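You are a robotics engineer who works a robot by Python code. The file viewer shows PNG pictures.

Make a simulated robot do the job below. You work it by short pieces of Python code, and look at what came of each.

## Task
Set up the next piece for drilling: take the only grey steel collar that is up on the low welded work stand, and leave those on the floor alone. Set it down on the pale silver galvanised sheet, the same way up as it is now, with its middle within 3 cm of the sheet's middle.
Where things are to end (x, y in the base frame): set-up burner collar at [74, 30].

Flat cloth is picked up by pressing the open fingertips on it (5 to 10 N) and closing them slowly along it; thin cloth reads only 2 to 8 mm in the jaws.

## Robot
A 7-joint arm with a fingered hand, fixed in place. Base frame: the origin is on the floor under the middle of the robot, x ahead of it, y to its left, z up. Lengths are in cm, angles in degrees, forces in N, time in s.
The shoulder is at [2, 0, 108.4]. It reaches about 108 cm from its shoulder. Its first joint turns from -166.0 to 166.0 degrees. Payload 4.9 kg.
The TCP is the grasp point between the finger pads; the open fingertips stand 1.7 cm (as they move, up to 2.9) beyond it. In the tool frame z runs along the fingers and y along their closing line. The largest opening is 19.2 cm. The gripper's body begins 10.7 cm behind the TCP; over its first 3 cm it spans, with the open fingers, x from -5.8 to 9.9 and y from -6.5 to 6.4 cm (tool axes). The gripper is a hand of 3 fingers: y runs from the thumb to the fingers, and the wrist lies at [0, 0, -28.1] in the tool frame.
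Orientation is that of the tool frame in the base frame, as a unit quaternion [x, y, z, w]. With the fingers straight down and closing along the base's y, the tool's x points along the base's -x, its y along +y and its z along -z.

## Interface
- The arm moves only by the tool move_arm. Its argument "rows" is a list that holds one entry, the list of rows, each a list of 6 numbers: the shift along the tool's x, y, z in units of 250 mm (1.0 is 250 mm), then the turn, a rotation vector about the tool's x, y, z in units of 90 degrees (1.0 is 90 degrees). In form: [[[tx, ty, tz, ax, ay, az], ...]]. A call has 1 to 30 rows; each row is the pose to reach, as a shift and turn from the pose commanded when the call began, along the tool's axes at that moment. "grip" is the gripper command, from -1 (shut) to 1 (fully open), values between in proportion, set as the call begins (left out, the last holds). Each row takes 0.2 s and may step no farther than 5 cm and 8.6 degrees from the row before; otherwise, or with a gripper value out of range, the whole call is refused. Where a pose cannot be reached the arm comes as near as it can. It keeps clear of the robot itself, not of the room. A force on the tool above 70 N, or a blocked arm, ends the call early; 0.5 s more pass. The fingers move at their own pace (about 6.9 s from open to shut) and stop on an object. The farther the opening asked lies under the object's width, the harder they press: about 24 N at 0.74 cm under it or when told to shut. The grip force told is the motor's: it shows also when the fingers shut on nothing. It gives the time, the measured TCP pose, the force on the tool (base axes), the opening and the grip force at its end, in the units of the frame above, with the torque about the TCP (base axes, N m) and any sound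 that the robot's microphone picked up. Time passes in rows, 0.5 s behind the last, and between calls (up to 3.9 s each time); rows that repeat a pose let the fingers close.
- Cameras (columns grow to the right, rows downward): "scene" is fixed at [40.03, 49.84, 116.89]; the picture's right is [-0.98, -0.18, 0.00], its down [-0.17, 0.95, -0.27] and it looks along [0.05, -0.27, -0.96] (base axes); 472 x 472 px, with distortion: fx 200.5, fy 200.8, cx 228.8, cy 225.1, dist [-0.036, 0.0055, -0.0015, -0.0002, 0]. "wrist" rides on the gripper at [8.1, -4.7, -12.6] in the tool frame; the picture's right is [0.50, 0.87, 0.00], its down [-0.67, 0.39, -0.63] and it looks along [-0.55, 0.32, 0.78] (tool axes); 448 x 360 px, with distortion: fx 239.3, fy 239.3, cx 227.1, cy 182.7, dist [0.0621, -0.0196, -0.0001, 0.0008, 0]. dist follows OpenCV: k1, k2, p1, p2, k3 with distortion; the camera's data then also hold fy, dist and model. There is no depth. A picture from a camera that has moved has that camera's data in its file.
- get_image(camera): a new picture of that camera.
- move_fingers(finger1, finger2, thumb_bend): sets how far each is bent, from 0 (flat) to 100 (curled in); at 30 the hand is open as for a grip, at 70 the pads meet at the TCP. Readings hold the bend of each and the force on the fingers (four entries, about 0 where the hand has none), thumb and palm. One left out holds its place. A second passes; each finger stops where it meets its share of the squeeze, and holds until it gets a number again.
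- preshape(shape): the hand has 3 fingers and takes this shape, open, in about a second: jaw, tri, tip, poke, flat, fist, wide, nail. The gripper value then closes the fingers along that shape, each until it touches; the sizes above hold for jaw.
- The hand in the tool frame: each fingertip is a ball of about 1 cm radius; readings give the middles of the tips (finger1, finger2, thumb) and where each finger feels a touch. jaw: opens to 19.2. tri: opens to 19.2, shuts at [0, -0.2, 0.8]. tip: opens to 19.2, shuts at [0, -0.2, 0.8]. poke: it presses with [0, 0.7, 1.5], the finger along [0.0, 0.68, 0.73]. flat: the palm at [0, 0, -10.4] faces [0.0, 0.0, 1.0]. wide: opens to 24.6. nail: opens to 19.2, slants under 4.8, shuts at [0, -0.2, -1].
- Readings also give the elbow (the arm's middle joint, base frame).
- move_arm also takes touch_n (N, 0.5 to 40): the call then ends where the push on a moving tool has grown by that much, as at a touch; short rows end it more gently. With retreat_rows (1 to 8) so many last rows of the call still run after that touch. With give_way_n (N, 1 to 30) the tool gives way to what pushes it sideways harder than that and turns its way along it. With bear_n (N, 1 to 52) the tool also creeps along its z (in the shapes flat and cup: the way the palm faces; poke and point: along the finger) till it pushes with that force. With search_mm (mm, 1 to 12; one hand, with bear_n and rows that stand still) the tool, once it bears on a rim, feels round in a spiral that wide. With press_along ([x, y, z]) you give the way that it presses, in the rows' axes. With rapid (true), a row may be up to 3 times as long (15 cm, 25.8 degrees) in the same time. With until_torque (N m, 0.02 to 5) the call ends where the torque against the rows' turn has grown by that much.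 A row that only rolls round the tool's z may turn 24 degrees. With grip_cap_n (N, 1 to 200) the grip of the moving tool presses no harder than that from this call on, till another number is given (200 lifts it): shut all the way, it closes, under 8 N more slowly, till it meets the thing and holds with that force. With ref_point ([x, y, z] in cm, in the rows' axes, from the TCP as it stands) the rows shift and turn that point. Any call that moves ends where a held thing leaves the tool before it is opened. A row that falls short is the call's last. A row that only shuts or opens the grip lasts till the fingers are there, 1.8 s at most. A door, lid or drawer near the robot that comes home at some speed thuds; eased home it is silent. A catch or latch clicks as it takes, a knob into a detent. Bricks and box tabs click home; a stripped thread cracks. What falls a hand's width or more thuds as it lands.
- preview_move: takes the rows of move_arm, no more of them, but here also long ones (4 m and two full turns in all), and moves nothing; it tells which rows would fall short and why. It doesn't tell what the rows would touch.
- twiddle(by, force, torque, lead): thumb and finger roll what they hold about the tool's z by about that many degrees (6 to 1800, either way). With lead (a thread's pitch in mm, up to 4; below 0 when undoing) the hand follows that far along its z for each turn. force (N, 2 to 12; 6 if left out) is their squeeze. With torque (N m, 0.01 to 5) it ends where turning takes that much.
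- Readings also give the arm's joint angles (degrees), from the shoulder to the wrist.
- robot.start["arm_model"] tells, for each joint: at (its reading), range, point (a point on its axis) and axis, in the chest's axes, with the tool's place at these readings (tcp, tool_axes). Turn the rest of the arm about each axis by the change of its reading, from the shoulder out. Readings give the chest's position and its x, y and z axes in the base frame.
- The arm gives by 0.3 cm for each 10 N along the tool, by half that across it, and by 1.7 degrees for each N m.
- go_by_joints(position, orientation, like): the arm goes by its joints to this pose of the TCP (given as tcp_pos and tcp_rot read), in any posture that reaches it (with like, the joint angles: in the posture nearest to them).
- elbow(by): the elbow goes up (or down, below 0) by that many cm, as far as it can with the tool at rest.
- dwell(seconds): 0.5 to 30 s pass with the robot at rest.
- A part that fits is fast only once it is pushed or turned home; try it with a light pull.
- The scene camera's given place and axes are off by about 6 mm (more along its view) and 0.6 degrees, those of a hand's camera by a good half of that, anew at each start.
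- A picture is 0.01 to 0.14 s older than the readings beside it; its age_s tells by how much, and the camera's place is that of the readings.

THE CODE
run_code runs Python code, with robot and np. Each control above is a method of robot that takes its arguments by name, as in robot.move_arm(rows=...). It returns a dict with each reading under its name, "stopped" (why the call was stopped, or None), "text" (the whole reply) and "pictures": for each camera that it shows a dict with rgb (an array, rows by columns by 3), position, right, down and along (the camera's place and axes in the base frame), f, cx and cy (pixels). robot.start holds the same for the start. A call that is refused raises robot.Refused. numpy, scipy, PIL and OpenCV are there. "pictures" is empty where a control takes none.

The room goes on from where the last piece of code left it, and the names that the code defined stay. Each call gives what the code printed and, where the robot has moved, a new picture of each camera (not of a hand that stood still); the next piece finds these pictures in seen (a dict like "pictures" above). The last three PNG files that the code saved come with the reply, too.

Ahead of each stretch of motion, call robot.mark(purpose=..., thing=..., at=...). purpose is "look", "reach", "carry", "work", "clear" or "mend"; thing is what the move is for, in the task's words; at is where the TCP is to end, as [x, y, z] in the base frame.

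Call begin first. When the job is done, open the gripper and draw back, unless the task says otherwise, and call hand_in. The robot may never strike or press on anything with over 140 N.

Request:
begin()

```text
The code runs in /workdir/runs/start0.
time_s: 0.0
tcp_pos: [16.96, 54.75, 71.03]
tcp_rot: [0.0, 1.0, 0.0, 0.0]
contact_force: [-0.5, 0.2, 0.1]
ft_torque: [0.01, 0.0, 0.03]
grip_width: 19.2
gripper_force: 0.0
shape: jaw
bend: [30.0, 30.0, 30.0]
finger forces: [0.0, 0.1, 0.0, 0.0, 0.0, 0.0]
fingertips: [[9.04, 5.3, 0.86], [-9.15, 5.32, 0.84], [-0.03, -10.62, 0.81]]
joint angles: [-81.6, 37.1, 16.5, 89.4, 0.0, 37.0, -8.4]
elbow: [6.24, 27.4, 130.46]
chest position: [-0.03, 0.09, 108.39]
chest axes: [[1.0, -0.0002, 0.0], [0.0002, 1.0, -0.0001], [0.0, 0.0001, 1.0]]
at 0 s; pictures: scene, wrist
```

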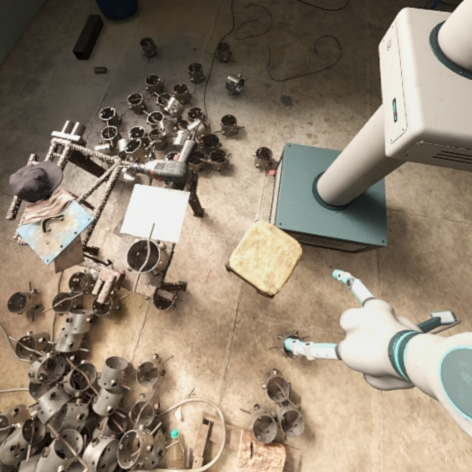

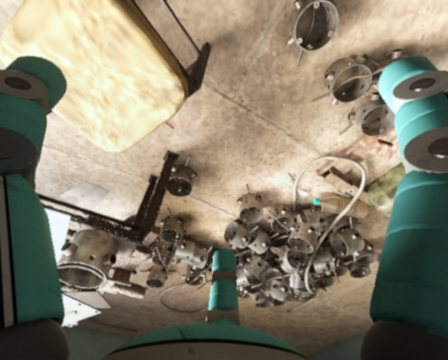

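```python
from PIL import Image
import cv2
S=robot.start
print({k:v for k,v in S.items() if k not in('pictures','text')})
for c,p in S['pictures'].items():
    print(c,{k:v for k,v in p.items() if k!='rgb'})
sc=S['pictures']['scene']; wr=S['pictures']['wrist']
def crop(p,x0,y0,x1,y1,s,name):
    im=Image.fromarray(p['rgb']).crop((x0,y0,x1,y1)).resize(((x1-x0)*s,(y1-y0)*s),Image.BICUBIC); im.save(name)
crop(sc,100,170,220,320,7,'a.png')
crop(wr,30,170,200,340,6,'b.png')
crop(sc,0,0,472,472,2,'c.png')
```

```text
{'stopped': None, 'time_s': 0.0, 'tcp_pos': [16.96, 54.75, 71.03], 'tcp_rot': [0.0, 1.0, 0.0, 0.0], 'contact_force': [-0.5, 0.2, 0.1], 'ft_torque': [0.01, 0.0, 0.03], 'grip_width': 19.2, 'gripper_force': 0.0, 'shape': 'jaw', 'bend': [30.0, 30.0, 30.0], 'finger forces': [0.0, 0.1, 0.0, 0.0, 0.0, 0.0], 'fingertips': [[9.04, 5.3, 0.86], [-9.15, 5.32, 0.84], [-0.03, -10.62, 0.81]], 'joint angles': [-81.6, 37.1, 16.5, 89.4, 0.0, 37.0, -8.4], 'elbow': [6.24, 27.4, 130.46], 'chest position': [-0.03, 0.09, 108.39], 'chest axes': [[1.0, -0.0002, 0.0], [0.0002, 1.0, -0.0001], [0.0, 0.0001, 1.0]], 'arm_model': {'at': [-81.62, 37.06, 16.53, 89.44, -0.01, 36.96, -8.37], 'range': [[-164.0, 164.0], [-84.0, 118.0], [-26.0, 95.0], [2.0, 147.0], [-164.0, 164.0], [-115.0, 115.0], [-172.0, 172.0]], 'point': [[2.0, -0.01, -17.32], [2.0, -0.01, 0.02], [3.59, 10.77, 14.46], [6.05, 27.5, 22.01], [7.69, 38.65, 13.62], [16.96, 54.7, -9.27], [16.96, 54.7, -16.27]], 'axis': [[0.0, 0.0001, -1.0], [-0.9893, 0.1458, 0.0], [-0.9893, 0.1458, 0.0], [-0.9893, 0.1458, 0.0], [0.0877, 0.595, -0.799], [-0.9893, 0.1457, -0.0001], [0.0001, 0.0001, -1.0]], 'slides': [False, False, False, False, False, False, False], 'tcp': [16.96, 54.7, -37.38], 'tool_axes': [[-1.0, 0.0002, -0.0001], [0.0002, 1.0, 0.0001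], [0.0001, 0.0001, -1.0]]}}
scene {'position': array([ 40.03,  49.84, 116.89]), 'right': array([-0.9838, -0.1794,  0.    ]), 'down': array([-0.1727,  0.947 , -0.271 ]), 'along': array([ 0.0486, -0.2666, -0.9626]), 'f': 200.5, 'cx': 228.8, 'cy': 225.1, 'fy': 200.8, 'dist': array([-0.036 ,  0.0055, -0.0015, -0.0002,  0.    ]), 'model': 'radial', 'age_s': 0.085}
wrist {'position': array([ 8.94, 50.09, 83.46]), 'right': array([-4.997e-01,  8.662e-01, -2.000e-04]), 'down': array([0.6716, 0.3876, 0.6314]), 'along': array([ 0.5471,  0.3154, -0.7754]), 'f': 239.3, 'cx': 227.1, 'cy': 182.7, 'fy': 239.3, 'dist': array([ 0.0621, -0.0196, -0.0001,  0.0008,  0.    ]), 'model': 'radial', 'age_s': 0.031}
at 0 s; pictures: a.png, b.png, c.png
```

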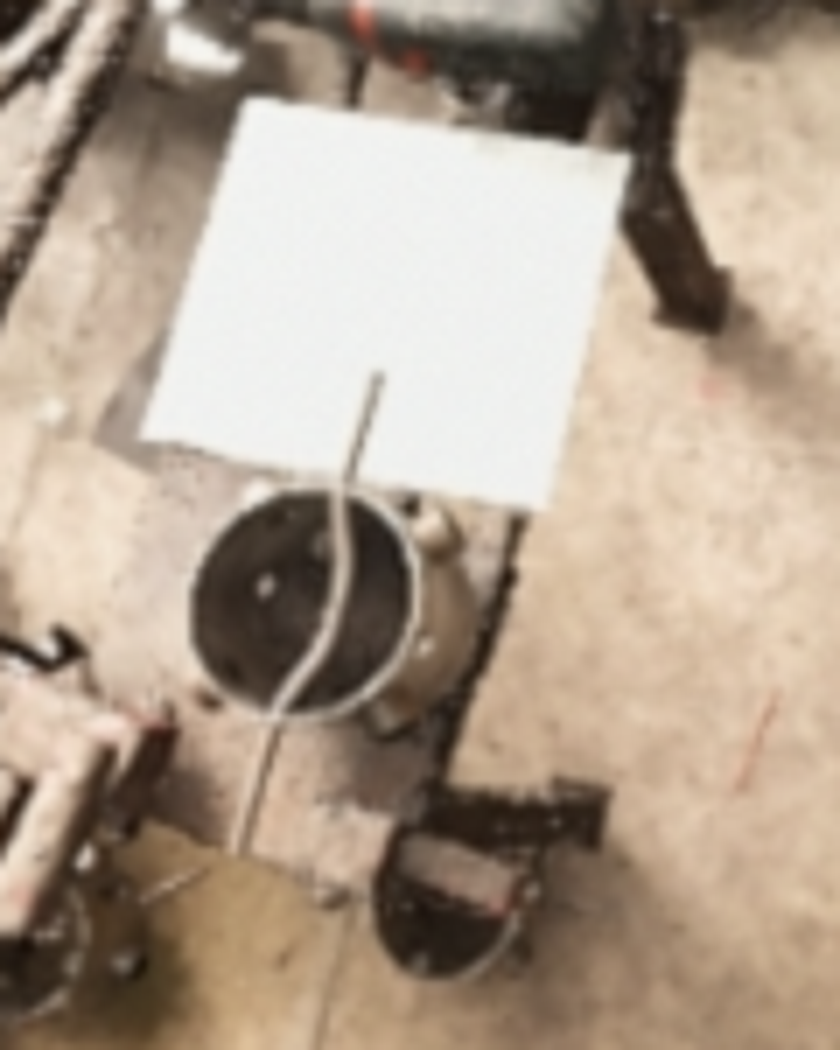

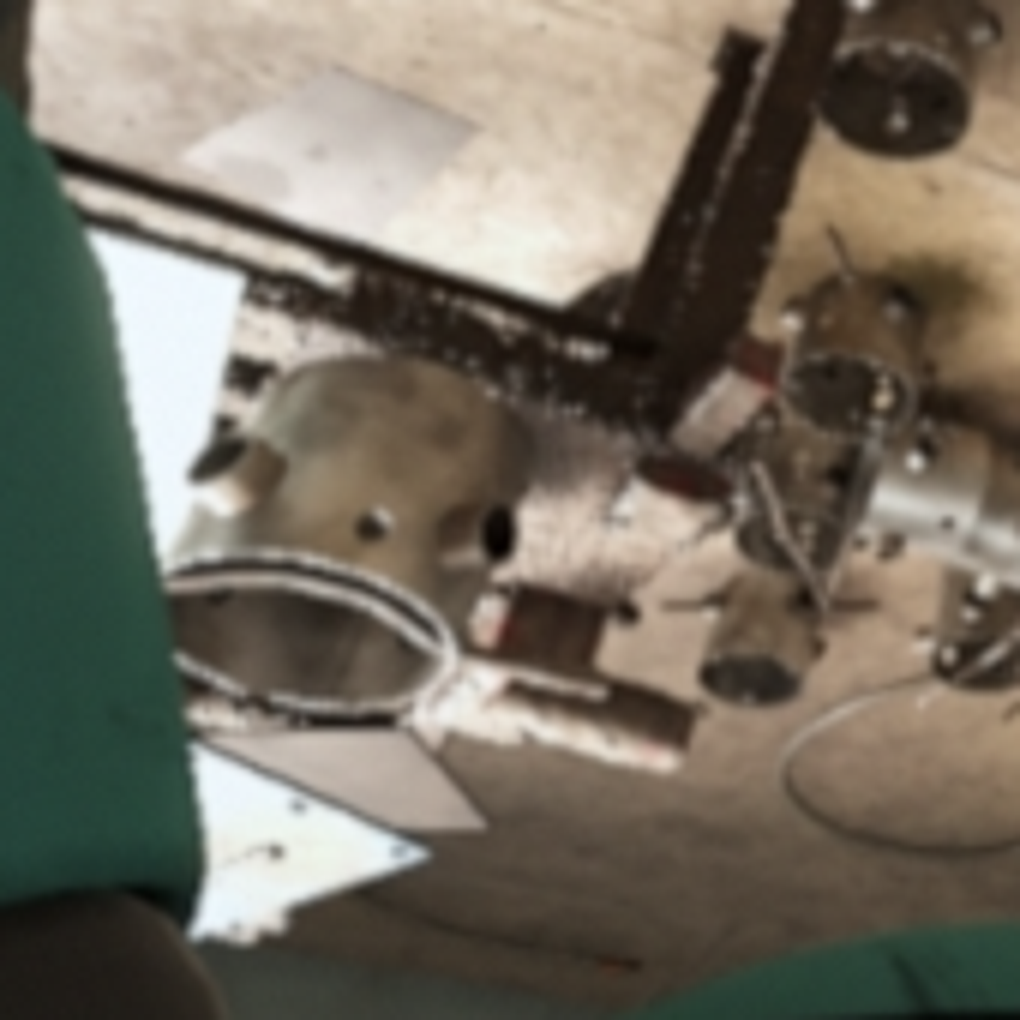

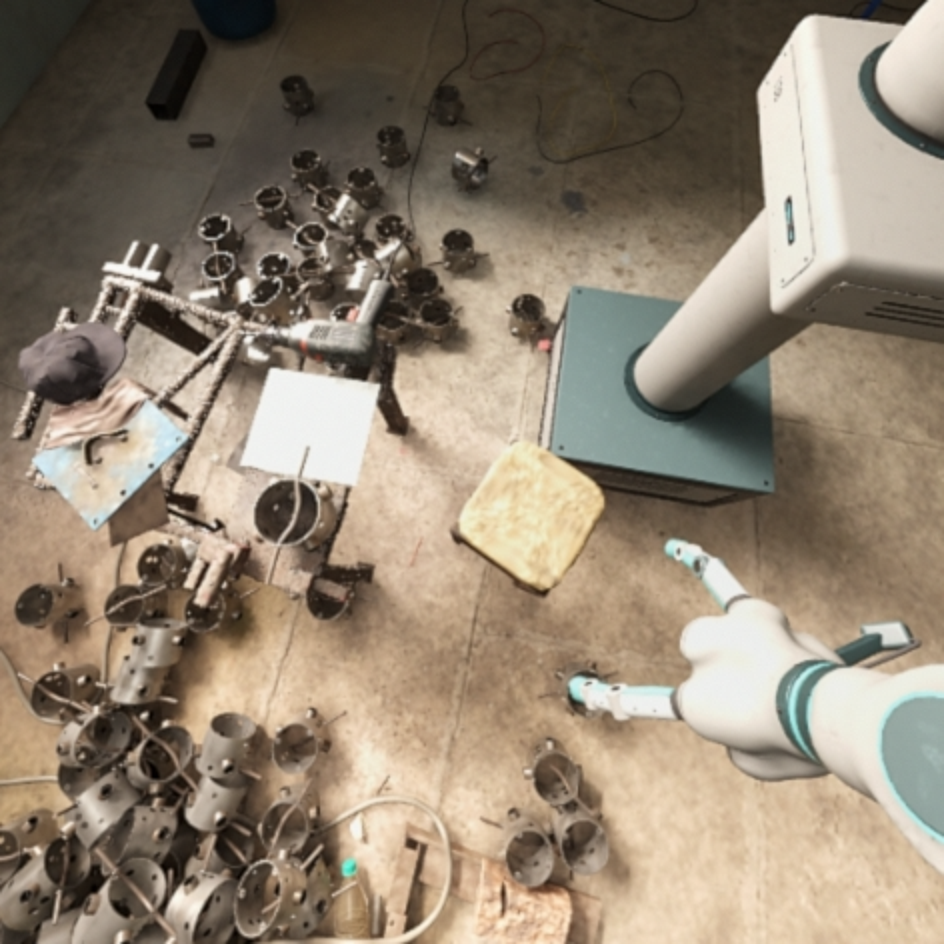

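```python
from scipy.spatial.transform import Rotation as Rot
def Kd(p): return np.array([[p['f'],0,p['cx']],[0,p.get('fy',p['f']),p['cy']],[0,0,1.]]),np.array(p['dist'],float)
def Rm(p): return np.array([p['right'],p['down'],p['along']],float)
def ray(p,u,v):
    K,d=Kd(p); n=cv2.undistortPoints(np.array([[[u,v]]],float),K,d)[0,0]
    r=Rm(p).T@np.array([n[0],n[1],1.]); return np.array(p['position'],float), r/np.linalg.norm(r)
def proj(p,X):
    K,d=Kd(p); X=np.atleast_2d(np.array(X,float)); c=(X-p['position'])@Rm(p).T
    return cv2.projectPoints(c,np.zeros(3),np.zeros(3),K,d)[0][:,0]
def atz(p,u,v,z):
    o,r=ray(p,u,v); return o+r*(z-o[2])/r[2]
def tri(*obs):
    A=np.zeros((3,3));b=np.zeros(3);rs=[]
    for p,u,v in obs:
        o,r=ray(p,u,v);M=np.eye(3)-np.outer(r,r);A+=M;b+=M@o;rs.append((o,M))
    X=np.linalg.solve(A,b); return X,[np.linalg.norm(M@(X-o)) for o,M in rs]
A=lambda x,y:(100+(x+.5)/7-.5,170+(y+.5)/7-.5)
B=lambda x,y:(30+(x+.5)/6-.5,170+(y+.5)/6-.5)
np.set_printoptions(precision=2,suppress=True)
print('corner',tri((sc,*A(547,512)),(wr,*B(243,275))))
print('rod end',tri((sc,*A(238,853)),(wr,*B(606,692))))
print('hole',tri((sc,*A(425,645)),(wr,*B(374,523))))
print('boss',tri((sc,*A(440,530)),(wr,*B(217,458))))
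print('boss2',tri((sc,*A(390,732)),(wr,*B(498,532))))
for z in (20,25,30,35):
    c=np.array([atz(sc,*A(*q),z) for q in[(245,98),(632,153),(547,512),(139,438)]]);print(z,c,c.mean(0))
```

```text
corner (array([60.38, 39.98, 46.36]), [np.float64(0.04257701611686732), np.float64(0.042577016116858414)])
rod end (array([67.58, 57.87, 54.33]), [np.float64(0.0990241510505224), np.float64(0.09902415105052008)])
hole (array([62.4 , 47.77, 53.08]), [np.float64(0.11267990860323546), np.float64(0.11267990860323318)])
boss (array([63.67, 42.26, 51.5 ]), [np.float64(0.24134695831765798), np.float64(0.24134695831763955)])
boss2 (array([63.47, 51.78, 51.59]), [np.float64(0.15306562663123918), np.float64(0.15306562663123208)])
20 [[98.92  9.35 20.  ]
 [68.45  8.57 20.  ]
 [68.   36.35 20.  ]
 [98.28 36.51 20.  ]] [83.41 22.69 20.  ]
25 [[95.88 11.44 25.  ]
 [66.98 10.7  25.  ]
 [66.55 37.04 25.  ]
 [95.28 37.2  25.  ]] [81.17 24.09 25.  ]
30 [[92.84 13.53 30.  ]
 [65.52 12.83 30.  ]
 [65.11 37.74 30.  ]
 [92.27 37.89 30.  ]] [78.94 25.5  30.  ]
35 [[89.8  15.62 35.  ]
 [64.05 14.96 35.  ]
 [63.67 38.44 35.  ]
 [89.27 38.58 35.  ]] [76.7 26.9 35. ]
at 0 s; pictures: none, as the robot has not moved
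```

```python
from scipy.optimize import least_squares
# average a few still frames for less grain
def avg(cam,n=6):
    ps=[robot.get_image(camera=cam)['pictures'][cam] for _ in range(n)]
    p=dict(ps[-1]); p['rgb']=np.mean([q['rgb'].astype(float) for q in ps],0).round().astype(np.uint8); return p
sc0=avg('scene'); wr0=avg('wrist')
crop(sc0,115,215,180,300,14,'a.png')
crop(wr0,45,205,145,305,10,'b.png')
am=S['arm_model']
def fk(q,full=False):
    R=np.eye(3);t=np.zeros(3);pts=[]
    for i in range(7):
        a=np.array(am['axis'][i]);a/=np.linalg.norm(a);p=np.array(am['point'][i])
        pts.append(R@p+t+S['chest position'])
        Ri=Rot.from_rotvec(a*np.radians(q[i]-am['at'][i])).as_matrix()
        t=t+R@(p-Ri@p);R=R@Ri
    P=R@np.array(am['tcp'])+t+S['chest position'];M=R@np.array(am['tool_axes']).T
    return (P,M,pts) if full else (P,M)
print(fk(S['joint angles']))
for z in (54,55,56,57,58):
    c=np.array([atz(sc,*A(*q),z) for q in[(190,610),(418,590),(315,485),(295,718),(378,373),(238,853)]]);print(z,c[:,:2].tolist())
```

```text
(array([16.95, 54.81, 71.01]), array([[-1.,  0., -0.],
       [ 0.,  1., -0.],
       [ 0., -0., -1.]]))
54 [[72.98662572886133, 48.38538955897135], [63.04543748813355, 45.60040125886164], [69.0334054339986, 41.81746636696145], [66.91244971171449, 52.062815285304715], [67.6464467823747, 36.117105119706], [67.72356882165246, 58.01645725785741]]
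55 [[72.46258970200714, 48.40851899832623], [62.6794740998662, 45.66781418207898], [68.57222868993756, 41.945030902389], [66.48499781615534, 52.027470790388115], [67.20732376150691, 36.33530984033398], [67.28321950027144, 57.88644521686747]]
56 [[71.93855367515292, 48.43164843768112], [62.31351071159885, 45.73522710529632], [68.11105194587651, 42.072595437816545], [66.0575459205962, 51.99212629547152], [66.76820074063913, 36.553514560961965], [66.84287017889042, 57.756433175877525]]
57 [[71.4145176482987, 48.454777877036], [61.947547323331506, 45.80264002851365], [67.64987520181549, 42.2001599732441], [65.63009402503705, 51.95678180055493], [66.32907771977135, 36.77171928158995], [66.4025208575094, 57.626421134887586]]
58 [[70.8904816214445, 48.47790731639088], [61.58158393506416, 45.87005295173099], [67.18869845775444, 42.32772450867164], [65.20264212947791, 51.92143730563833], [65.88995469890357, 36.98992400221793], [65.96217153612838, 57.49640909389765]]
at 0 s; pictures: a.png, b.png
```

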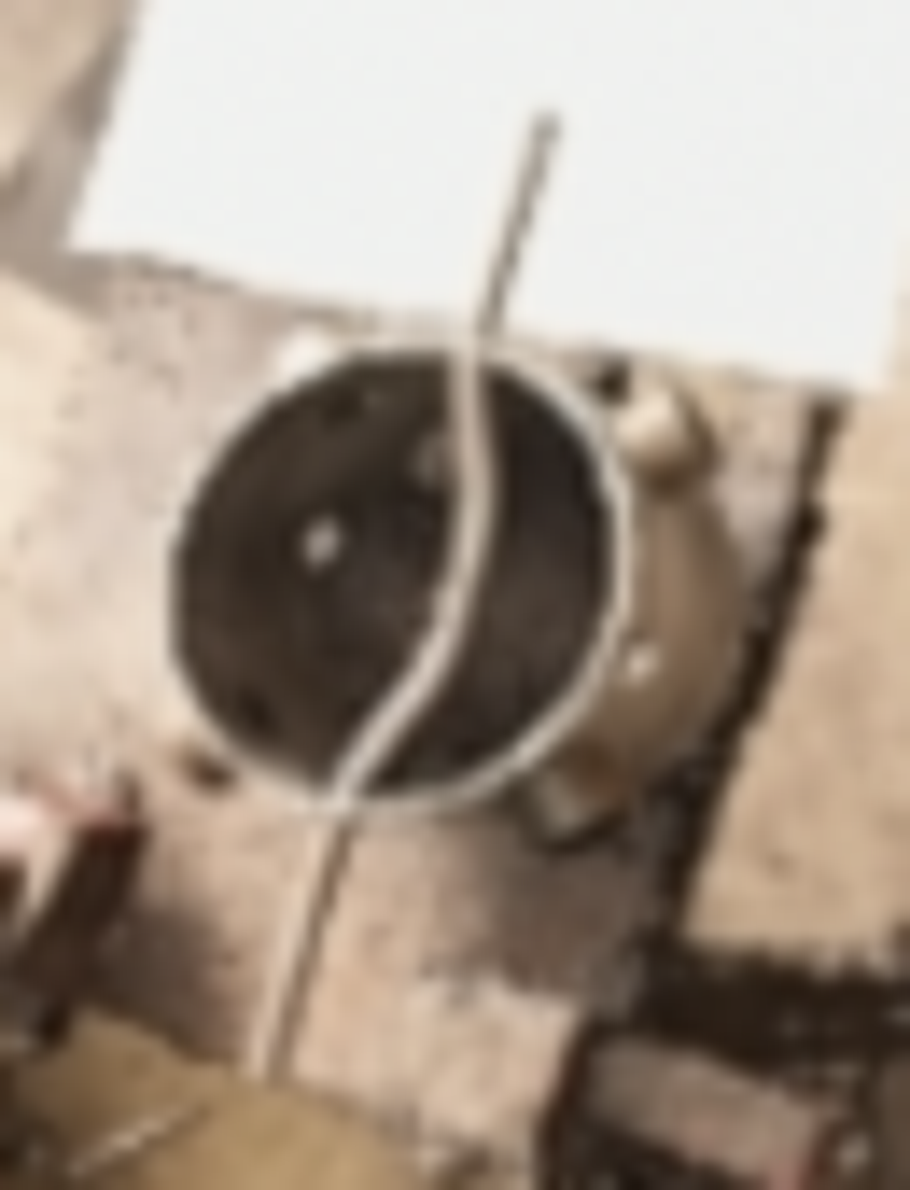

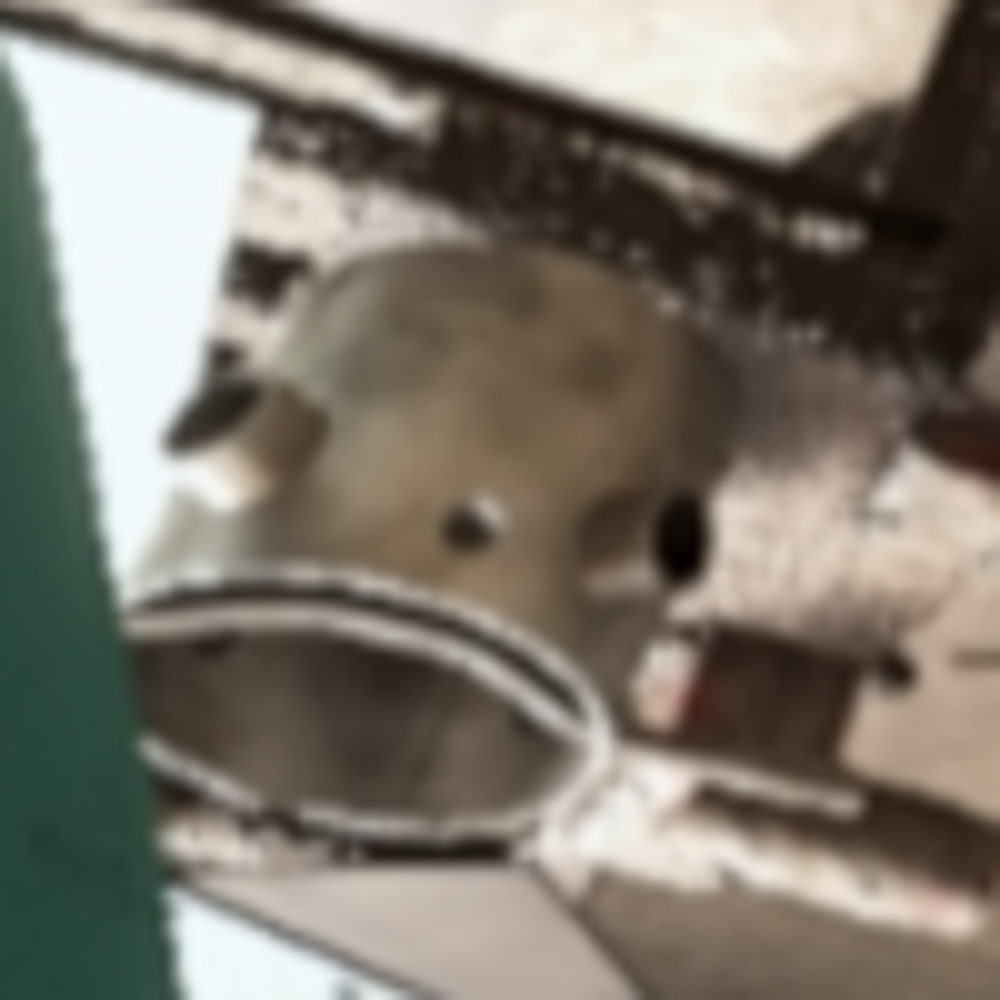

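```python
def C(x0,y0,s): return lambda x,y:(x0+(x+.5)/s-.5,y0+(y+.5)/s-.5)
A2=C(115,215,14);B2=C(45,205,10)
rimS=[A2(*q) for q in[(170,600),(205,480),(300,375),(420,342),(540,372),(610,460),(625,560),(595,670),(520,760),(400,808),(290,795),(200,725)]]
rimW=[B2(*q) for q in[(150,592),(290,570),(430,598),(540,655),(600,730),(580,790),(500,825),(400,828),(280,808),(160,755)]]
def circ(c,r,n=720):
    t=np.linspace(0,2*np.pi,n);return np.c_[c[0]+r*np.cos(t),c[1]+r*np.sin(t),np.full(n,c[2])]
def res(x,obs):
    o=[]
    for p,pts in obs:
        for u in pts:
            o.append(np.linalg.norm(atz(p,*u,x[2])[:2]-x[:2])-x[3])
    return o
r=least_squares(res,[67,47,55,5],args=([(sc0,rimS),(wr0,rimW)],));print(r.x,np.round(r.fun,2))
# bottom edge
for z in (44,45,46,47):
    print(z,[round(float(np.linalg.norm(atz(wr0,*B2(*q),z)[:2]-r.x[:2])),2) for q in[(330,275),(450,240),(600,265),(720,345)]],[round(float(np.linalg.norm(atz(sc0,*A2(*q),z)[:2]-r.x[:2])),2) for q in[(745,610),(700,730),(725,520)]])
lo=np.array(am['range'])[:,0];hi=np.array(am['range'])[:,1]
def ik(P,M,q0):
    def f(q):
        p,m=fk(q);return np.r_[p-P,30*Rot.from_matrix(m@M.T).as_rotvec(),0.001*(q-q0)]
    r=least_squares(f,np.clip(q0,lo+1,hi-1),bounds=(lo,hi));return r.x,np.linalg.norm(r.fun[:6])
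R0=Rot.from_quat([0,1,0,0]).as_matrix()
def ori(yaw,tilt,az):
    ax=np.array([np.sin(np.radians(az)),-np.cos(np.radians(az)),0])
    return Rot.from_rotvec(ax*np.radians(tilt)).as_matrix()@Rot.from_euler('z',yaw,degrees=True).as_matrix()@R0
for P in ([67.5,47,54],[67.5,47,62],[73,30,54]):
  for t in (0,5,10,12,15,20):
    M=ori(0,t,35);q,e=ik(np.array(P),M,np.array([-35,80,10,30,0,50,30.]));print(P,t,M[:,2],q,round(e,2))
```

```text
[67.64 47.   54.85  5.15] [-0.05 -0.14  0.01 -0.01  0.08 -0.01 -0.09 -0.05  0.03  0.05  0.1   0.14
 -0.    0.16  0.04 -0.15 -0.13 -0.04  0.07 -0.    0.01 -0.04]
44 [5.45, 3.23, 2.08, 3.76] [4.54, 4.51, 4.66]
45 [5.03, 3.92, 3.51, 4.13] [4.83, 4.81, 4.85]
46 [5.05, 4.95, 4.95, 4.93] [5.13, 5.11, 5.05]
47 [5.53, 6.17, 6.38, 6.0] [5.44, 5.41, 5.26]
[67.5, 47, 54] 0 [ 0.  0. -1.] [-40.88 108.78 -12.37  17.84  -0.72  60.57 -48.81] 4.18
[67.5, 47, 54] 5 [ 0.07  0.05 -1.  ] [-40.89 109.2  -12.36  17.9   -1.05  57.26 -48.61] 2.49
[67.5, 47, 54] 10 [ 0.14  0.1  -0.98] [-40.9  109.69 -12.35  17.96  -1.43  53.78 -48.37] 0.82
[67.5, 47, 54] 12 [ 0.17  0.12 -0.98] [-40.91 109.86 -12.28  17.99  -1.59  52.31 -48.27] 0.17
[67.5, 47, 54] 15 [ 0.21  0.15 -0.97] [-41.    93.87   5.69  23.02  -2.3   42.51 -47.51] 0.0
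[67.5, 47, 54] 20 [ 0.28  0.2  -0.94] [-41.19  83.98  14.33  31.19  -4.15  30.67 -45.62] 0.0
[67.5, 47, 62] 0 [ 0.  0. -1.] [-40.71 103.13 -12.37  17.78  -0.4   68.22 -49.16] 2.54
[67.5, 47, 62] 5 [ 0.07  0.05 -1.  ] [-40.71 103.42 -12.35  17.83  -0.68  65.12 -49.04] 0.79
[67.5, 47, 62] 10 [ 0.14  0.1  -0.98] [-40.81  86.07   5.57  25.39  -1.27  53.01 -48.52] 0.0
[67.5, 47, 62] 12 [ 0.17  0.12 -0.98] [-40.89  81.1    9.57  29.44  -1.65  47.96 -48.14] 0.0
[67.5, 47, 62] 15 [ 0.21  0.15 -0.97] [-41.    75.73  13.61  34.53  -2.36  41.22 -47.44] 0.0
[67.5, 47, 62] 20 [ 0.28  0.2  -0.94] [-41.19  69.47  18.08  41.6   -4.11  31.01 -45.67] 0.0
[73, 30, 54] 0 [ 0.  0. -1.] [-28.1  109.17 -12.36  17.76  -0.28  63.34 -61.79] 1.66
[73, 30, 54] 5 [ 0.07  0.05 -1.  ] [-27.69 108.17 -10.58  17.62   0.73  59.81 -62.65] 0.01
[73, 30, 54] 10 [ 0.14  0.1  -0.98] [-27.44  86.91  11.13  27.19   1.85  44.86 -63.76] 0.0
[73, 30, 54] 12 [ 0.17  0.12 -0.98] [-27.34  83.3   14.29  29.87   2.43  40.67 -64.35] 0.0
[73, 30, 54] 15 [ 0.21  0.15 -0.97] [-27.18  78.99  18.19  33.07   3.52  34.93 -65.46] 0.0
[73, 30, 54] 20 [ 0.28  0.2  -0.94] [-26.88  73.38  24.26  36.17   6.2   26.51 -68.2 ] 0.0
at 0 s; pictures: none, as the robot has not moved
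```

```python
cmdP=np.array(S['tcp_pos'],float);cmdR=Rot.from_quat(S['tcp_rot']).as_matrix()
def rows_for(poses):
    return [[*(cmdR.T@(P-cmdP)/25.),*(Rot.from_matrix(cmdR.T@M).as_rotvec(degrees=True)/90.)] for P,M in poses]
def line(P,M,n,ease=True):
    P=np.array(P,float);rv=Rot.from_matrix(cmdR.T@M).as_rotvec();o=[]
    for i in range(1,n+1):
        s=i/n
        if ease:s=(1-np.cos(np.pi*s))/2
        o.append((cmdP+s*(P-cmdP),cmdR@Rot.from_rotvec(s*rv).as_matrix()))
    return o
def show(r):
    for k in('stopped','time_s','tcp_pos','tcp_rot','contact_force','ft_torque','grip_width','gripper_force','bend','finger forces','fingertips','joint angles'):print(k,r.get(k))
    print({k:v for k,v in r.items() if k not in S and k not in('text','pictures')})
def go(poses,**kw):
    global cmdP,cmdR,last
    rows=[[float(v) for v in r] for r in rows_for(poses)]
    last=robot.move_arm(rows=[rows],**kw)
    if last['stopped']: cmdP=np.array(last['tcp_pos'],float);cmdR=Rot.from_quat(last['tcp_rot']).as_matrix()
    else: cmdP,cmdR=poses[-1]
    show(last);return last
def prev(poses):
    print(robot.preview_move(rows=[[[float(v) for v in r] for r in rows_for(poses)]])['text'])
Mg=ori(-90,17,8)
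Pg=np.array([67.2,47,54.8]);Ppre=Pg-10*Mg[:,2]
print(Ppre,ik(Pg,Mg,np.array([-35,80,10,30,0,50,30.])),ik(Ppre,Mg,np.array([-35,80,10,30,0,50,30.])))
ps=line(Ppre,Mg,19)
pv=robot.preview_move(rows=[[[float(v) for v in r] for r in rows_for(ps+[(Pg,Mg)])]]);print(pv['text'])
```

```text
[64.3  46.59 64.36] (array([-43.89,  89.72,  11.21,  24.09, -14.84,  42.03,  53.81]), np.float64(0.00014275521789462901)) (array([-45.23,  62.66,  23.71,  43.86, -16.98,  37.3 ,  57.64]), np.float64(0.00032563678992982893))
every row is in reach
fingertips at the last pose, as now bent (base frame): [[72.5, 56.0, 55.9], [72.6, 37.9, 55.1], [57.3, 47.0, 50.9]]
at 0 s; pictures: scene, wrist
```

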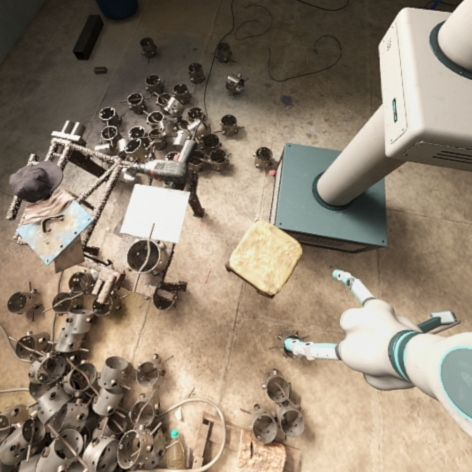

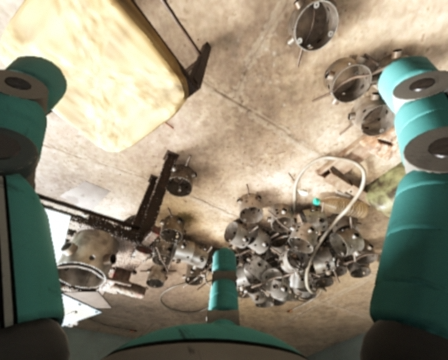

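```python
robot.mark(purpose="reach",thing="grey steel collar on the work stand",at=[float(v) for v in Pg])
go(ps,grip=0.7)
wr1=avg('wrist');sc1=avg('scene')
crop(wr1,0,0,448,360,3,'a.png');crop(sc1,40,130,260,350,4,'b.png')
```

```text
stopped None
time_s 4.3
tcp_pos [64.2, 46.57, 64.25]
tcp_rot [0.7, 0.699, 0.117, 0.089]
contact_force [0.1, -0.7, -0.6]
ft_torque [0.03, 0.05, -0.01]
grip_width 16.2
gripper_force 0.0
bend [36.0, 36.0, 37.0]
finger forces [0.0, 0.0, 0.0, 0.0, 0.0, 0.1]
fingertips [[7.86, 4.51, 0.81], [-7.9, 4.42, 0.79], [-0.03, -9.15, 0.82]]
joint angles [-45.3, 66.8, 12.3, 53.2, -17.9, 35.5, 58.8]
{"joints allow a turn about the tool's z of": [110.0, -230.0]}
at 4 s; pictures: scene, wrist, a.png, b.png
```

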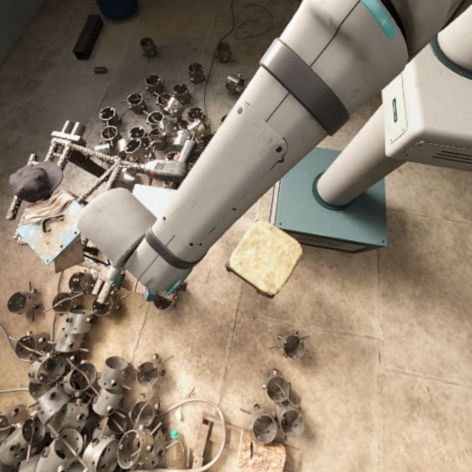

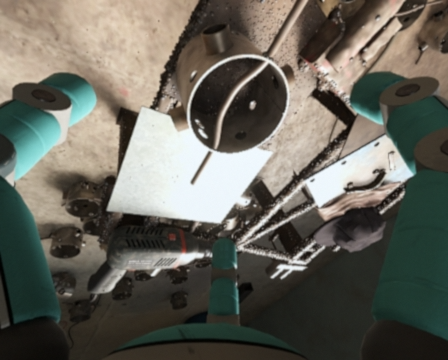

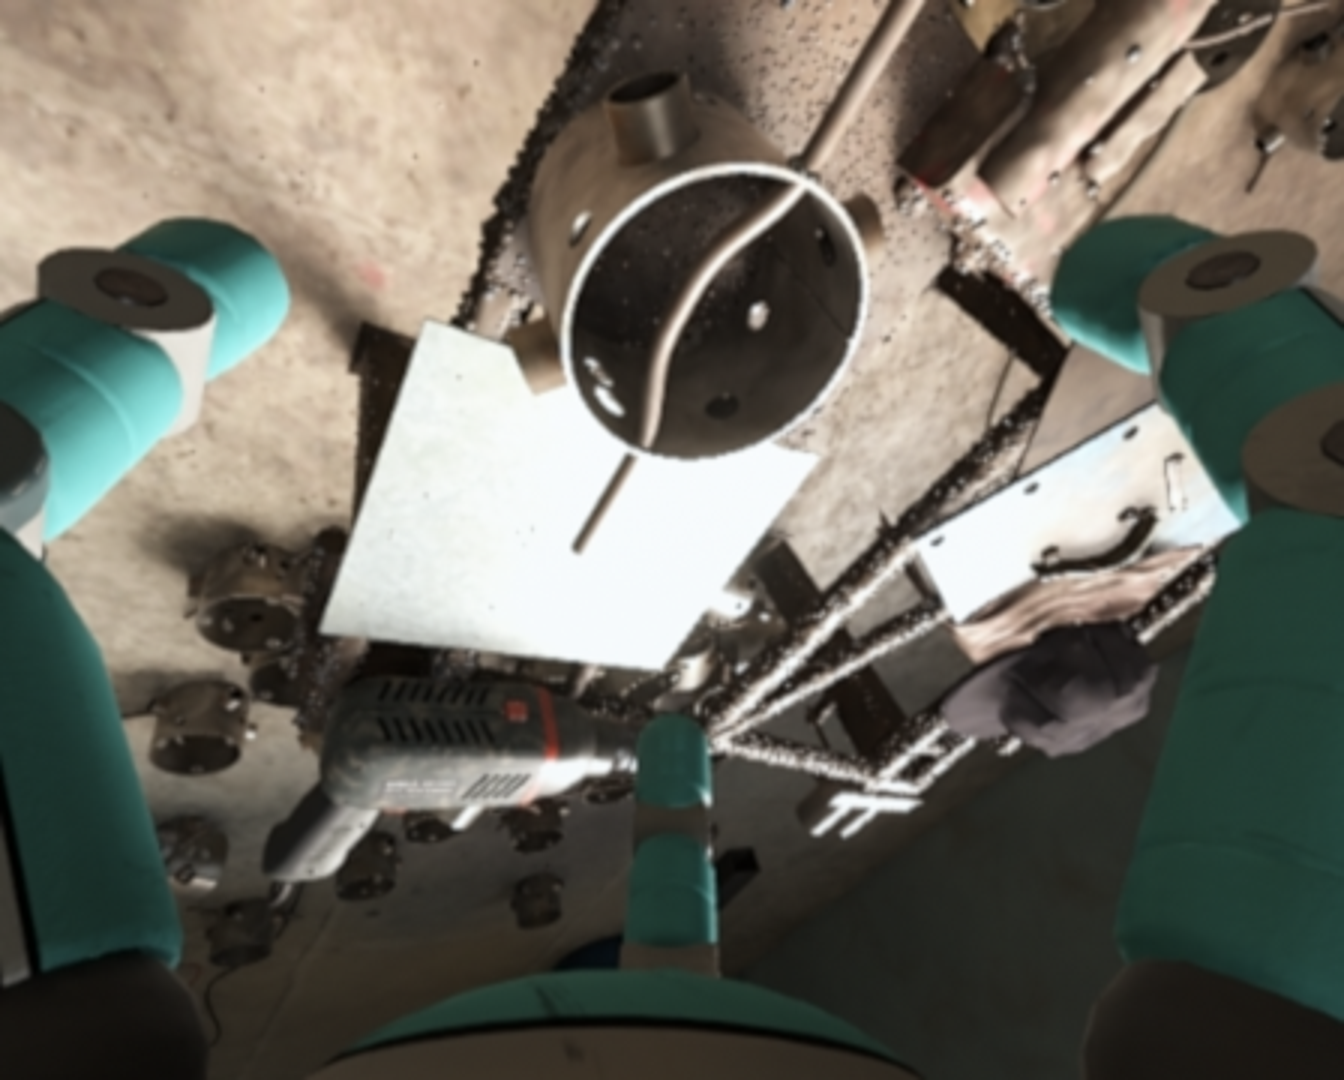

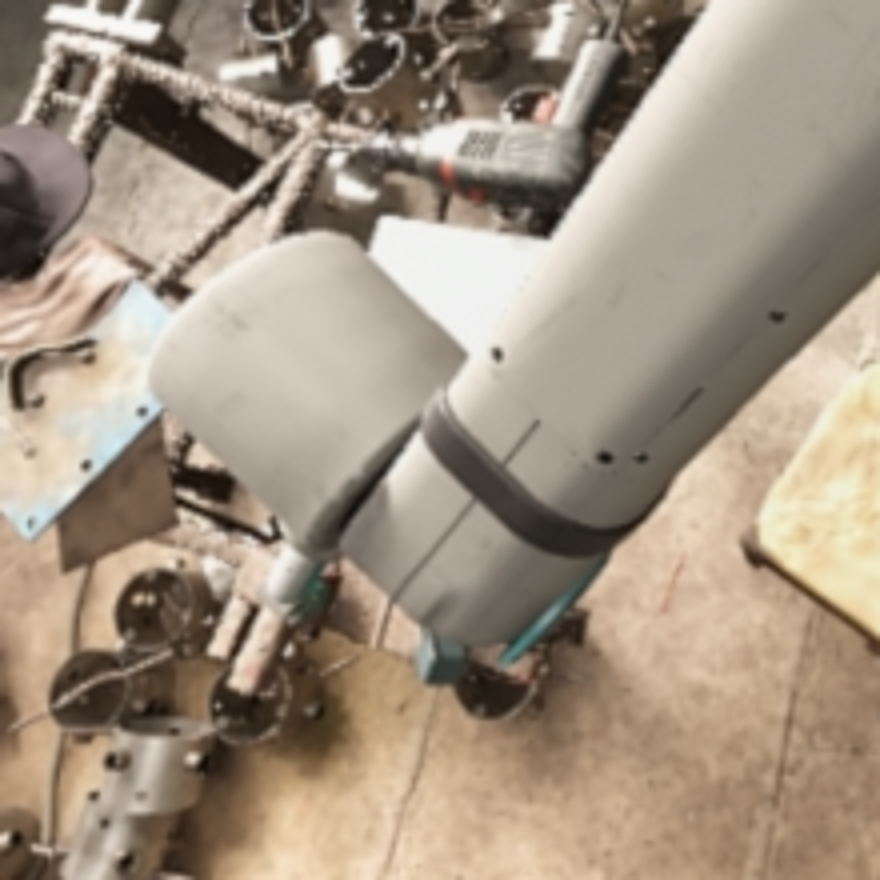

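```python
W=C(0,0,3)
rim1=[W(*q) for q in[(566,335),(580,272),(625,210),(690,175),(750,167),(830,198),(864,270),(852,340),(810,410),(750,448),(690,457),(610,432),(578,390)]]
for obs in ([(sc0,rimS),(wr0,rimW),(wr1,rim1)],[(wr0,rimW),(wr1,rim1)],[(sc0,rimS),(wr1,rim1)]):
    r=least_squares(res,[67,47,55,5],args=(obs,));print(r.x,np.abs(r.fun).max())
cs=[(245,98),(632,153),(547,512),(139,438)];cw=[(662,669),(319,632),(427,321),(819,456)]
Xs=[]
for a,b in zip(cs,cw):
    X,e=tri((sc,*A(*a)),(wr1,*W(*b)));print(X,e);Xs.append(X)
print('sheet',np.mean(Xs,0))
print('corner ww',tri((wr1,*W(427,321)),(wr,*B(243,275))))
for z in (45.5,46,46.5):
    c=np.array([atz(wr1,*W(*q),z) for q in cw]);print(z,c.round(1).tolist(),c.mean(0))
print('rod end',tri((sc,*A(378,373)),(wr1,*W(577,551))))
print('boss2',tri((wr1,*W(647,86)),(wr0,*B2(680,540))))
print('hole',tri((wr1,*W(579,229)),(wr0,*B2(475,525))))
crop(wr1,160,10,310,170,7,'a.png')
```

```text
[68.21 47.1  54.57  5.16] 0.5212834755536324
[68.82 47.08 54.26  5.21] 0.23846524589563867
[68.12 47.19 54.75  5.12] 0.4928287762466024
[83.7  20.29 45.89] [np.float64(0.48077532314967897), np.float64(0.48077532314971627)]
[61.58 19.05 44.88] [np.float64(0.4185157010943491), np.float64(0.4185157010943456)]
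[61.33 39.64 44.72] [np.float64(0.4697598005806819), np.float64(0.4697598005806915)]
[82.62 40.4  46.59] [np.float64(0.3693523181561776), np.float64(0.3693523181561859)]
sheet [72.31 29.84 45.52]
corner ww (array([61.67, 39.72, 45.41]), [np.float64(0.04586693241987285), np.float64(0.045866932419879394)])
45.5 [[84.6, 19.8, 45.5], [61.9, 19.6, 45.5], [61.6, 39.8, 45.5], [84.0, 40.1, 45.5]] [73.04 29.82 45.5 ]
46 [[84.2, 20.4, 46.0], [61.8, 20.1, 46.0], [61.6, 40.1, 46.0], [83.5, 40.3, 46.0]] [72.75 30.23 46.  ]
46.5 [[83.7, 21.0, 46.5], [61.7, 20.7, 46.5], [61.5, 40.3, 46.5], [83.1, 40.6, 46.5]] [72.47 30.64 46.5 ]
rod end (array([68.25, 36.09, 53.63]), [np.float64(0.40754313122849767), np.float64(0.4075431312284797)])
boss2 (array([64.16, 51.81, 51.22]), [np.float64(0.14908776128372467), np.float64(0.1490877612837165)])
hole (array([63.63, 47.73, 52.41]), [np.float64(0.07718645668419591), np.float64(0.07718645668419379)])
at 4 s; pictures: a.png
```

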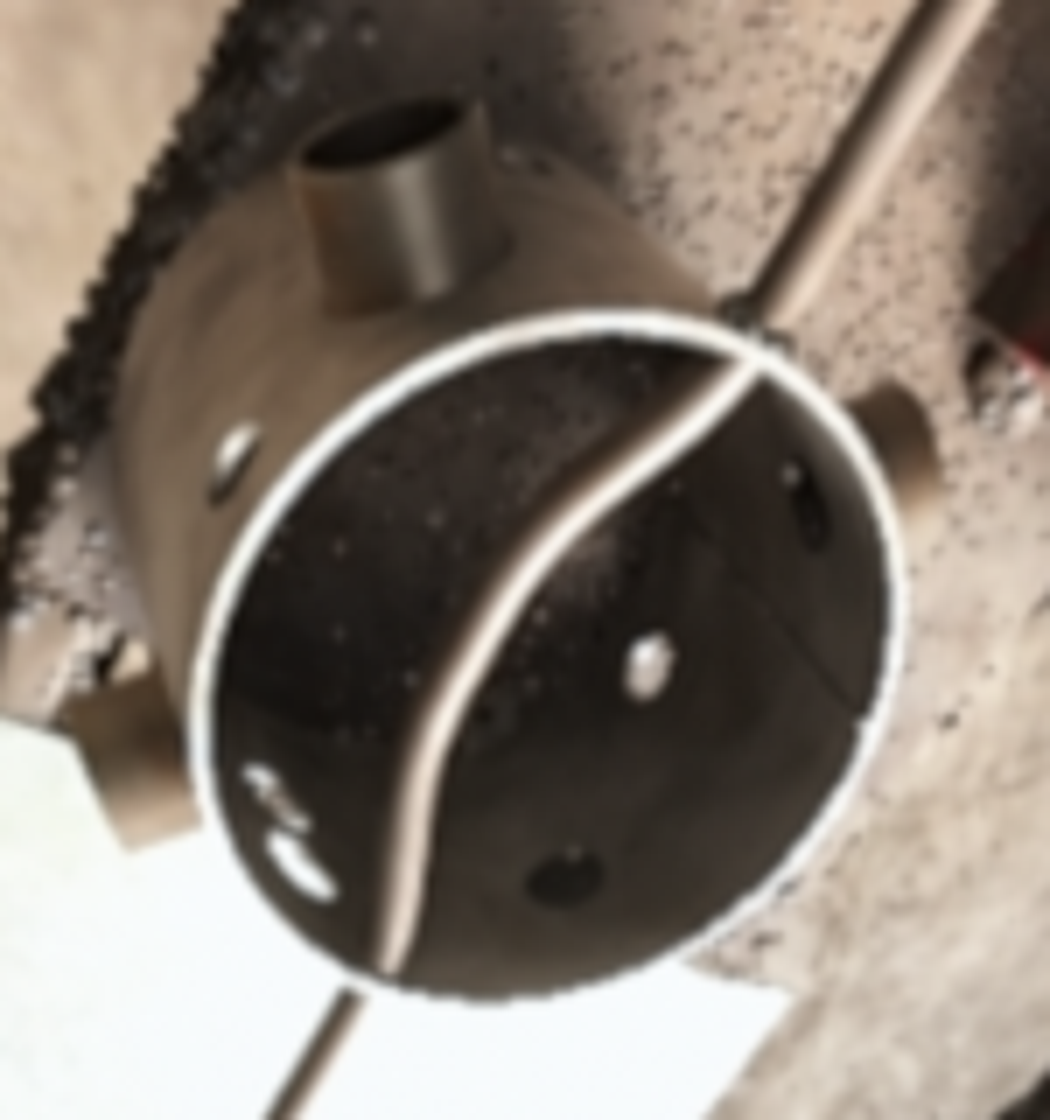

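```python
W7=C(160,10,7)
def pert(p,d):
    q=dict(p);R=Rm(p);q['position']=np.array(p['position'])+R.T@d[:3]
    R2=Rot.from_rotvec(d[3:],degrees=True).as_matrix()@R
    q['right'],q['down'],q['along']=R2;return q
pts=[[('s',A(*a)),('1',W(*b))] for a,b in zip(cs,cw)]
pts[2].append(('0',B2(260,112)))
pts+= [[('s',A2(547,115)),('1',W(577,551))],[('1',W7(385,135)),('0',B2(680,540))],[('1',W7(234,462)),('0',B2(475,525)),('s',A2(636,668))],[('s',A2(268,1078)),('0',B2(862,803))]]
def ba(x,prior,verbose=False):
    cam={'s':pert(sc0,x[:6]),'0':pert(wr0,x[6:12]),'1':pert(wr1,x[6:12])}
    o=list(x[:3]/[.4,.4,.7])+list(x[3:6]/.4)+list(x[6:9]/[.22,.22,.35])+list(x[9:12]/.25)
    X=x[16:].reshape(-1,3)
    for Xi,ob in zip(X,pts):
        for c,u in ob:o+=list((proj(cam[c],Xi)[0]-u)/.5)
    o+=list(np.array(res(x[12:16],[(cam['s'],rimS),(cam['0'],rimW)]))/.15)+list(np.array(res(x[12:16],[(cam['1'],rim1)]))/.06)
    o+=list((X[:4,2]-X[:4,2].mean())/.1)
    if prior:o+=list((X[:4,:2].mean(0)-[74,30])/.35)
    return np.array(o)
cam0={'s':sc0,'0':wr0,'1':wr1}
x0=np.r_[np.zeros(12),68.5,47,54.5,5.2,np.ravel([tri(*[(cam0[c],*u) for c,u in ob])[0] for ob in pts])]
for pr in (1,0):
    rb=least_squares(ba,x0,args=(pr,));X=rb.x[16:].reshape(-1,3)
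    print(pr,rb.cost,rb.x[:12],'collar',rb.x[12:16],'sheet',X[:4].mean(0));print(X)
w1=pert(wr1,rb.x[6:12]);cc=rb.x[12:16]
def oncyl(p,u,R,far=True):
    o,r=ray(p,*u);d=o[:2]-cc[:2];a=r[:2]@r[:2];b=2*d@r[:2];c=d@d-R*R
    t=(-b+(1 if far else -1)*np.sqrt(b*b-4*a*c))/2/a;X=o+t*r;return X,np.degrees(np.arctan2(X[1]-cc[1],X[0]-cc[0])).round()
for n,u in dict(h1=(565,878),h2=(808,505),h3=(648,667),h4=(278,797),h5=(300,866)).items():print(n,oncyl(w1,W7(*u),cc[3]-.1))
d=X[5]-cc[:3];print('boss end',np.hypot(*d[:2]),np.degrees(np.arctan2(d[1],d[0])),d[2])
for u in [(890,380),(940,480),(60,712),(130,850)]:
    d=atz(w1,*W7(*u),X[5][2]+.5)-cc[:3];print(np.hypot(*d[:2]),np.degrees(np.arctan2(d[1],d[0])))
```

```text
1 17.85213703801564 [-0.38 -0.05 -0.09 -0.09  0.49  0.02  0.18 -0.    0.17 -0.24 -0.    0.15] collar [69.22 47.14 53.75  5.28] sheet [73.41 29.73 45.04]
[[85.09 19.75 45.04]
 [62.2  19.27 45.03]
 [61.88 39.81 45.06]
 [84.48 40.08 45.02]
 [69.05 35.96 53.27]
 [64.38 51.94 50.77]
 [63.9  47.86 52.  ]
 [69.09 58.27 53.18]]
0 15.545582364533164 [-0.41 -0.08  0.15 -0.09  0.45  0.02  0.04  0.12  0.15 -0.26  0.01  0.14] collar [68.98 47.06 54.01  5.23] sheet [73.14 29.78 45.34]
[[84.71 19.89 45.34]
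 [62.03 19.4  45.33]
 [61.72 39.78 45.36]
 [84.11 40.05 45.33]
 [68.83 35.96 53.5 ]
 [64.2  51.81 51.04]
 [63.72 47.78 52.26]
 [68.86 58.11 53.44]]
h1 (array([72.58, 43.4 , 51.11]), np.float64(-45.0))
h2 (array([72.68, 50.62, 50.97]), np.float64(44.0))
h3 (array([74.06, 46.34, 47.35]), np.float64(-8.0))
h4 (array([67.82, 42.06, 49.18]), np.float64(-103.0))
h5 (array([67.73, 42.08, 51.47]), np.float64(-104.0))
boss end 6.744300357891868 135.1965476105231 -2.968724687357927
6.5193229608363215 59.32696435811981
7.06305598266295 43.43549654945619
7.028195017784318 -146.67708907850258
6.949345635658842 -125.33716110508867
at 4 s; pictures: none, as the robot has not moved
```

```python
s1=pert(sc0,rb.x[:6])
crop(sc0,125,130,215,200,10,'a.png');crop(wr1,80,200,230,300,7,'b.png')
dirs=np.array([[np.cos(np.pi/6),.5,0],[-np.cos(np.pi/6),.5,0],[0,-1,0]])
def grasp(M,depth):
    def f(x):
        T=x[:3]+(dirs*x[3]+[0,0,.8])@M.T
        return np.r_[np.linalg.norm(T[:,:2]-cc[:2],axis=1)-6.3,T[:2,2].mean()-(cc[2]-depth)]
    x=least_squares(f,[69,47,53,6]).x;T=x[:3]+(dirs*x[3]+[0,0,.8])@M.T
    return x,np.degrees(np.arctan2(T[:,1]-cc[1],T[:,0]-cc[0])),cc[2]-T[:,2]
for yaw,t,az in[(-90,21,0),(-90,23,0),(-91,20,5),(-91,21,5),(-92,19,10),(-92,20,10),(-93,19,15),(-96,18,30)]:
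    M=ori(yaw,t,az);x,an,de=grasp(M,1.5);q,e=ik(x[:3],M,np.array(last['joint angles']))
    print(yaw,t,az,x,an,de,q,round(e,2));prev([(x[:3],M)])
# thumb joints in tool frame
for p,Pt,Mt,us in[(wr1,np.array(last['tcp_pos']),Rot.from_quat(last['tcp_rot']).as_matrix(),[W(130,288)]),(wr0,np.array(S['tcp_pos']),R0,[(16,83),(8,147)])]:
    for u in us:
        o,r=ray(p,*u);o=Mt.T@(o-Pt);r=Mt.T@r;print(o+r*(1.1-o[0])/r[0])
```

```text
-90 21 0 [68.47 47.06 52.09  6.51] [ 63.47 -63.47 180.  ] [1.5 1.5 5. ] [-44.73 106.45  -6.91  24.28 -21.7   43.02  58.98] 0.0
every row is in reach
fingertips at the last pose, as now bent (base frame): [[73.0, 54.9, 52.9], [73.0, 39.1, 52.9], [60.3, 47.0, 48.0]]
-90 23 0 [68.4  47.06 51.97  6.55] [ 64.19 -64.19 180.  ] [1.5  1.5  5.34] [-45.09  99.72  -0.37  29.06 -26.72  37.99  64.34] 0.0
every row is in reach
fingertips at the last pose, as now bent (base frame): [[72.9, 54.9, 52.9], [72.9, 39.1, 52.9], [60.3, 47.0, 47.6]]
-91 20 5 [68.51 47.08 52.16  6.49] [ 62.42 -63.7  178.28] [1.3  1.7  4.81] [-44.06 103.82  -4.79  25.48 -19.07  41.3   57.88] 0.0
every row is in reach
fingertips at the last pose, as now bent (base frame): [[73.1, 54.8, 53.2], [72.9, 39.0, 52.6], [60.2, 47.3, 48.3]]
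-91 21 5 [68.48 47.08 52.1   6.51] [ 62.78 -63.99 178.21] [1.29 1.71 4.98] [-44.24 100.43  -1.64  28.07 -21.34  38.54  60.3 ] 0.0
every row is in reach
fingertips at the last pose, as now bent (base frame): [[73.0, 54.8, 53.2], [72.9, 39.1, 52.6], [60.3, 47.3, 48.0]]
-92 19 10 [68.56 47.09 52.24  6.47] [ 61.2  -63.93 176.73] [1.12 1.88 4.59] [-43.4  103.25  -4.53  25.37 -15.87  40.96  56.05] 0.0
every row is in reach
fingertips at the last pose, as now bent (base frame): [[73.3, 54.8, 53.4], [72.9, 39.0, 52.3], [60.2, 47.5, 48.5]]
-92 20 10 [68.53 47.09 52.18  6.49] [ 61.56 -64.15 176.59] [1.1  1.9  4.76] [-43.57  99.82  -1.44  28.1  -17.89  38.01  58.2 ] 0.0
every row is in reach
fingertips at the last pose, as now bent (base frame): [[73.2, 54.8, 53.4], [72.9, 39.0, 52.3], [60.2, 47.5, 48.3]]
-93 19 15 [68.59 47.1  52.27  6.47] [ 60.18 -64.34 175.16] [0.94 2.06 4.51] [-42.89 100.22  -2.05  27.31 -14.18  38.45  55.77] 0.0
every row is in reach
fingertips at the last pose, as now bent (base frame): [[73.4, 54.7, 53.6], [72.8, 39.0, 52.1], [60.2, 47.7, 48.6]]
-96 18 30 [68.74 47.09 52.46  6.45] [ 56.1  -65.39 171.29] [0.48 2.52 3.92] [-41.1   99.7   -1.99  26.41  -5.51  38.32  50.89] 0.0
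every row is in reach
fingertips at the last pose, as now bent (base frame): [[73.9, 54.3, 54.2], [72.6, 38.9, 51.3], [60.2, 48.3, 49.4]]
[ 1.1  -9.25 -2.38]
[  1.1  -10.34  -2.3 ]
[ 1.1  -8.59 -5.71]
at 4 s; pictures: scene, wrist, a.png, b.png
```

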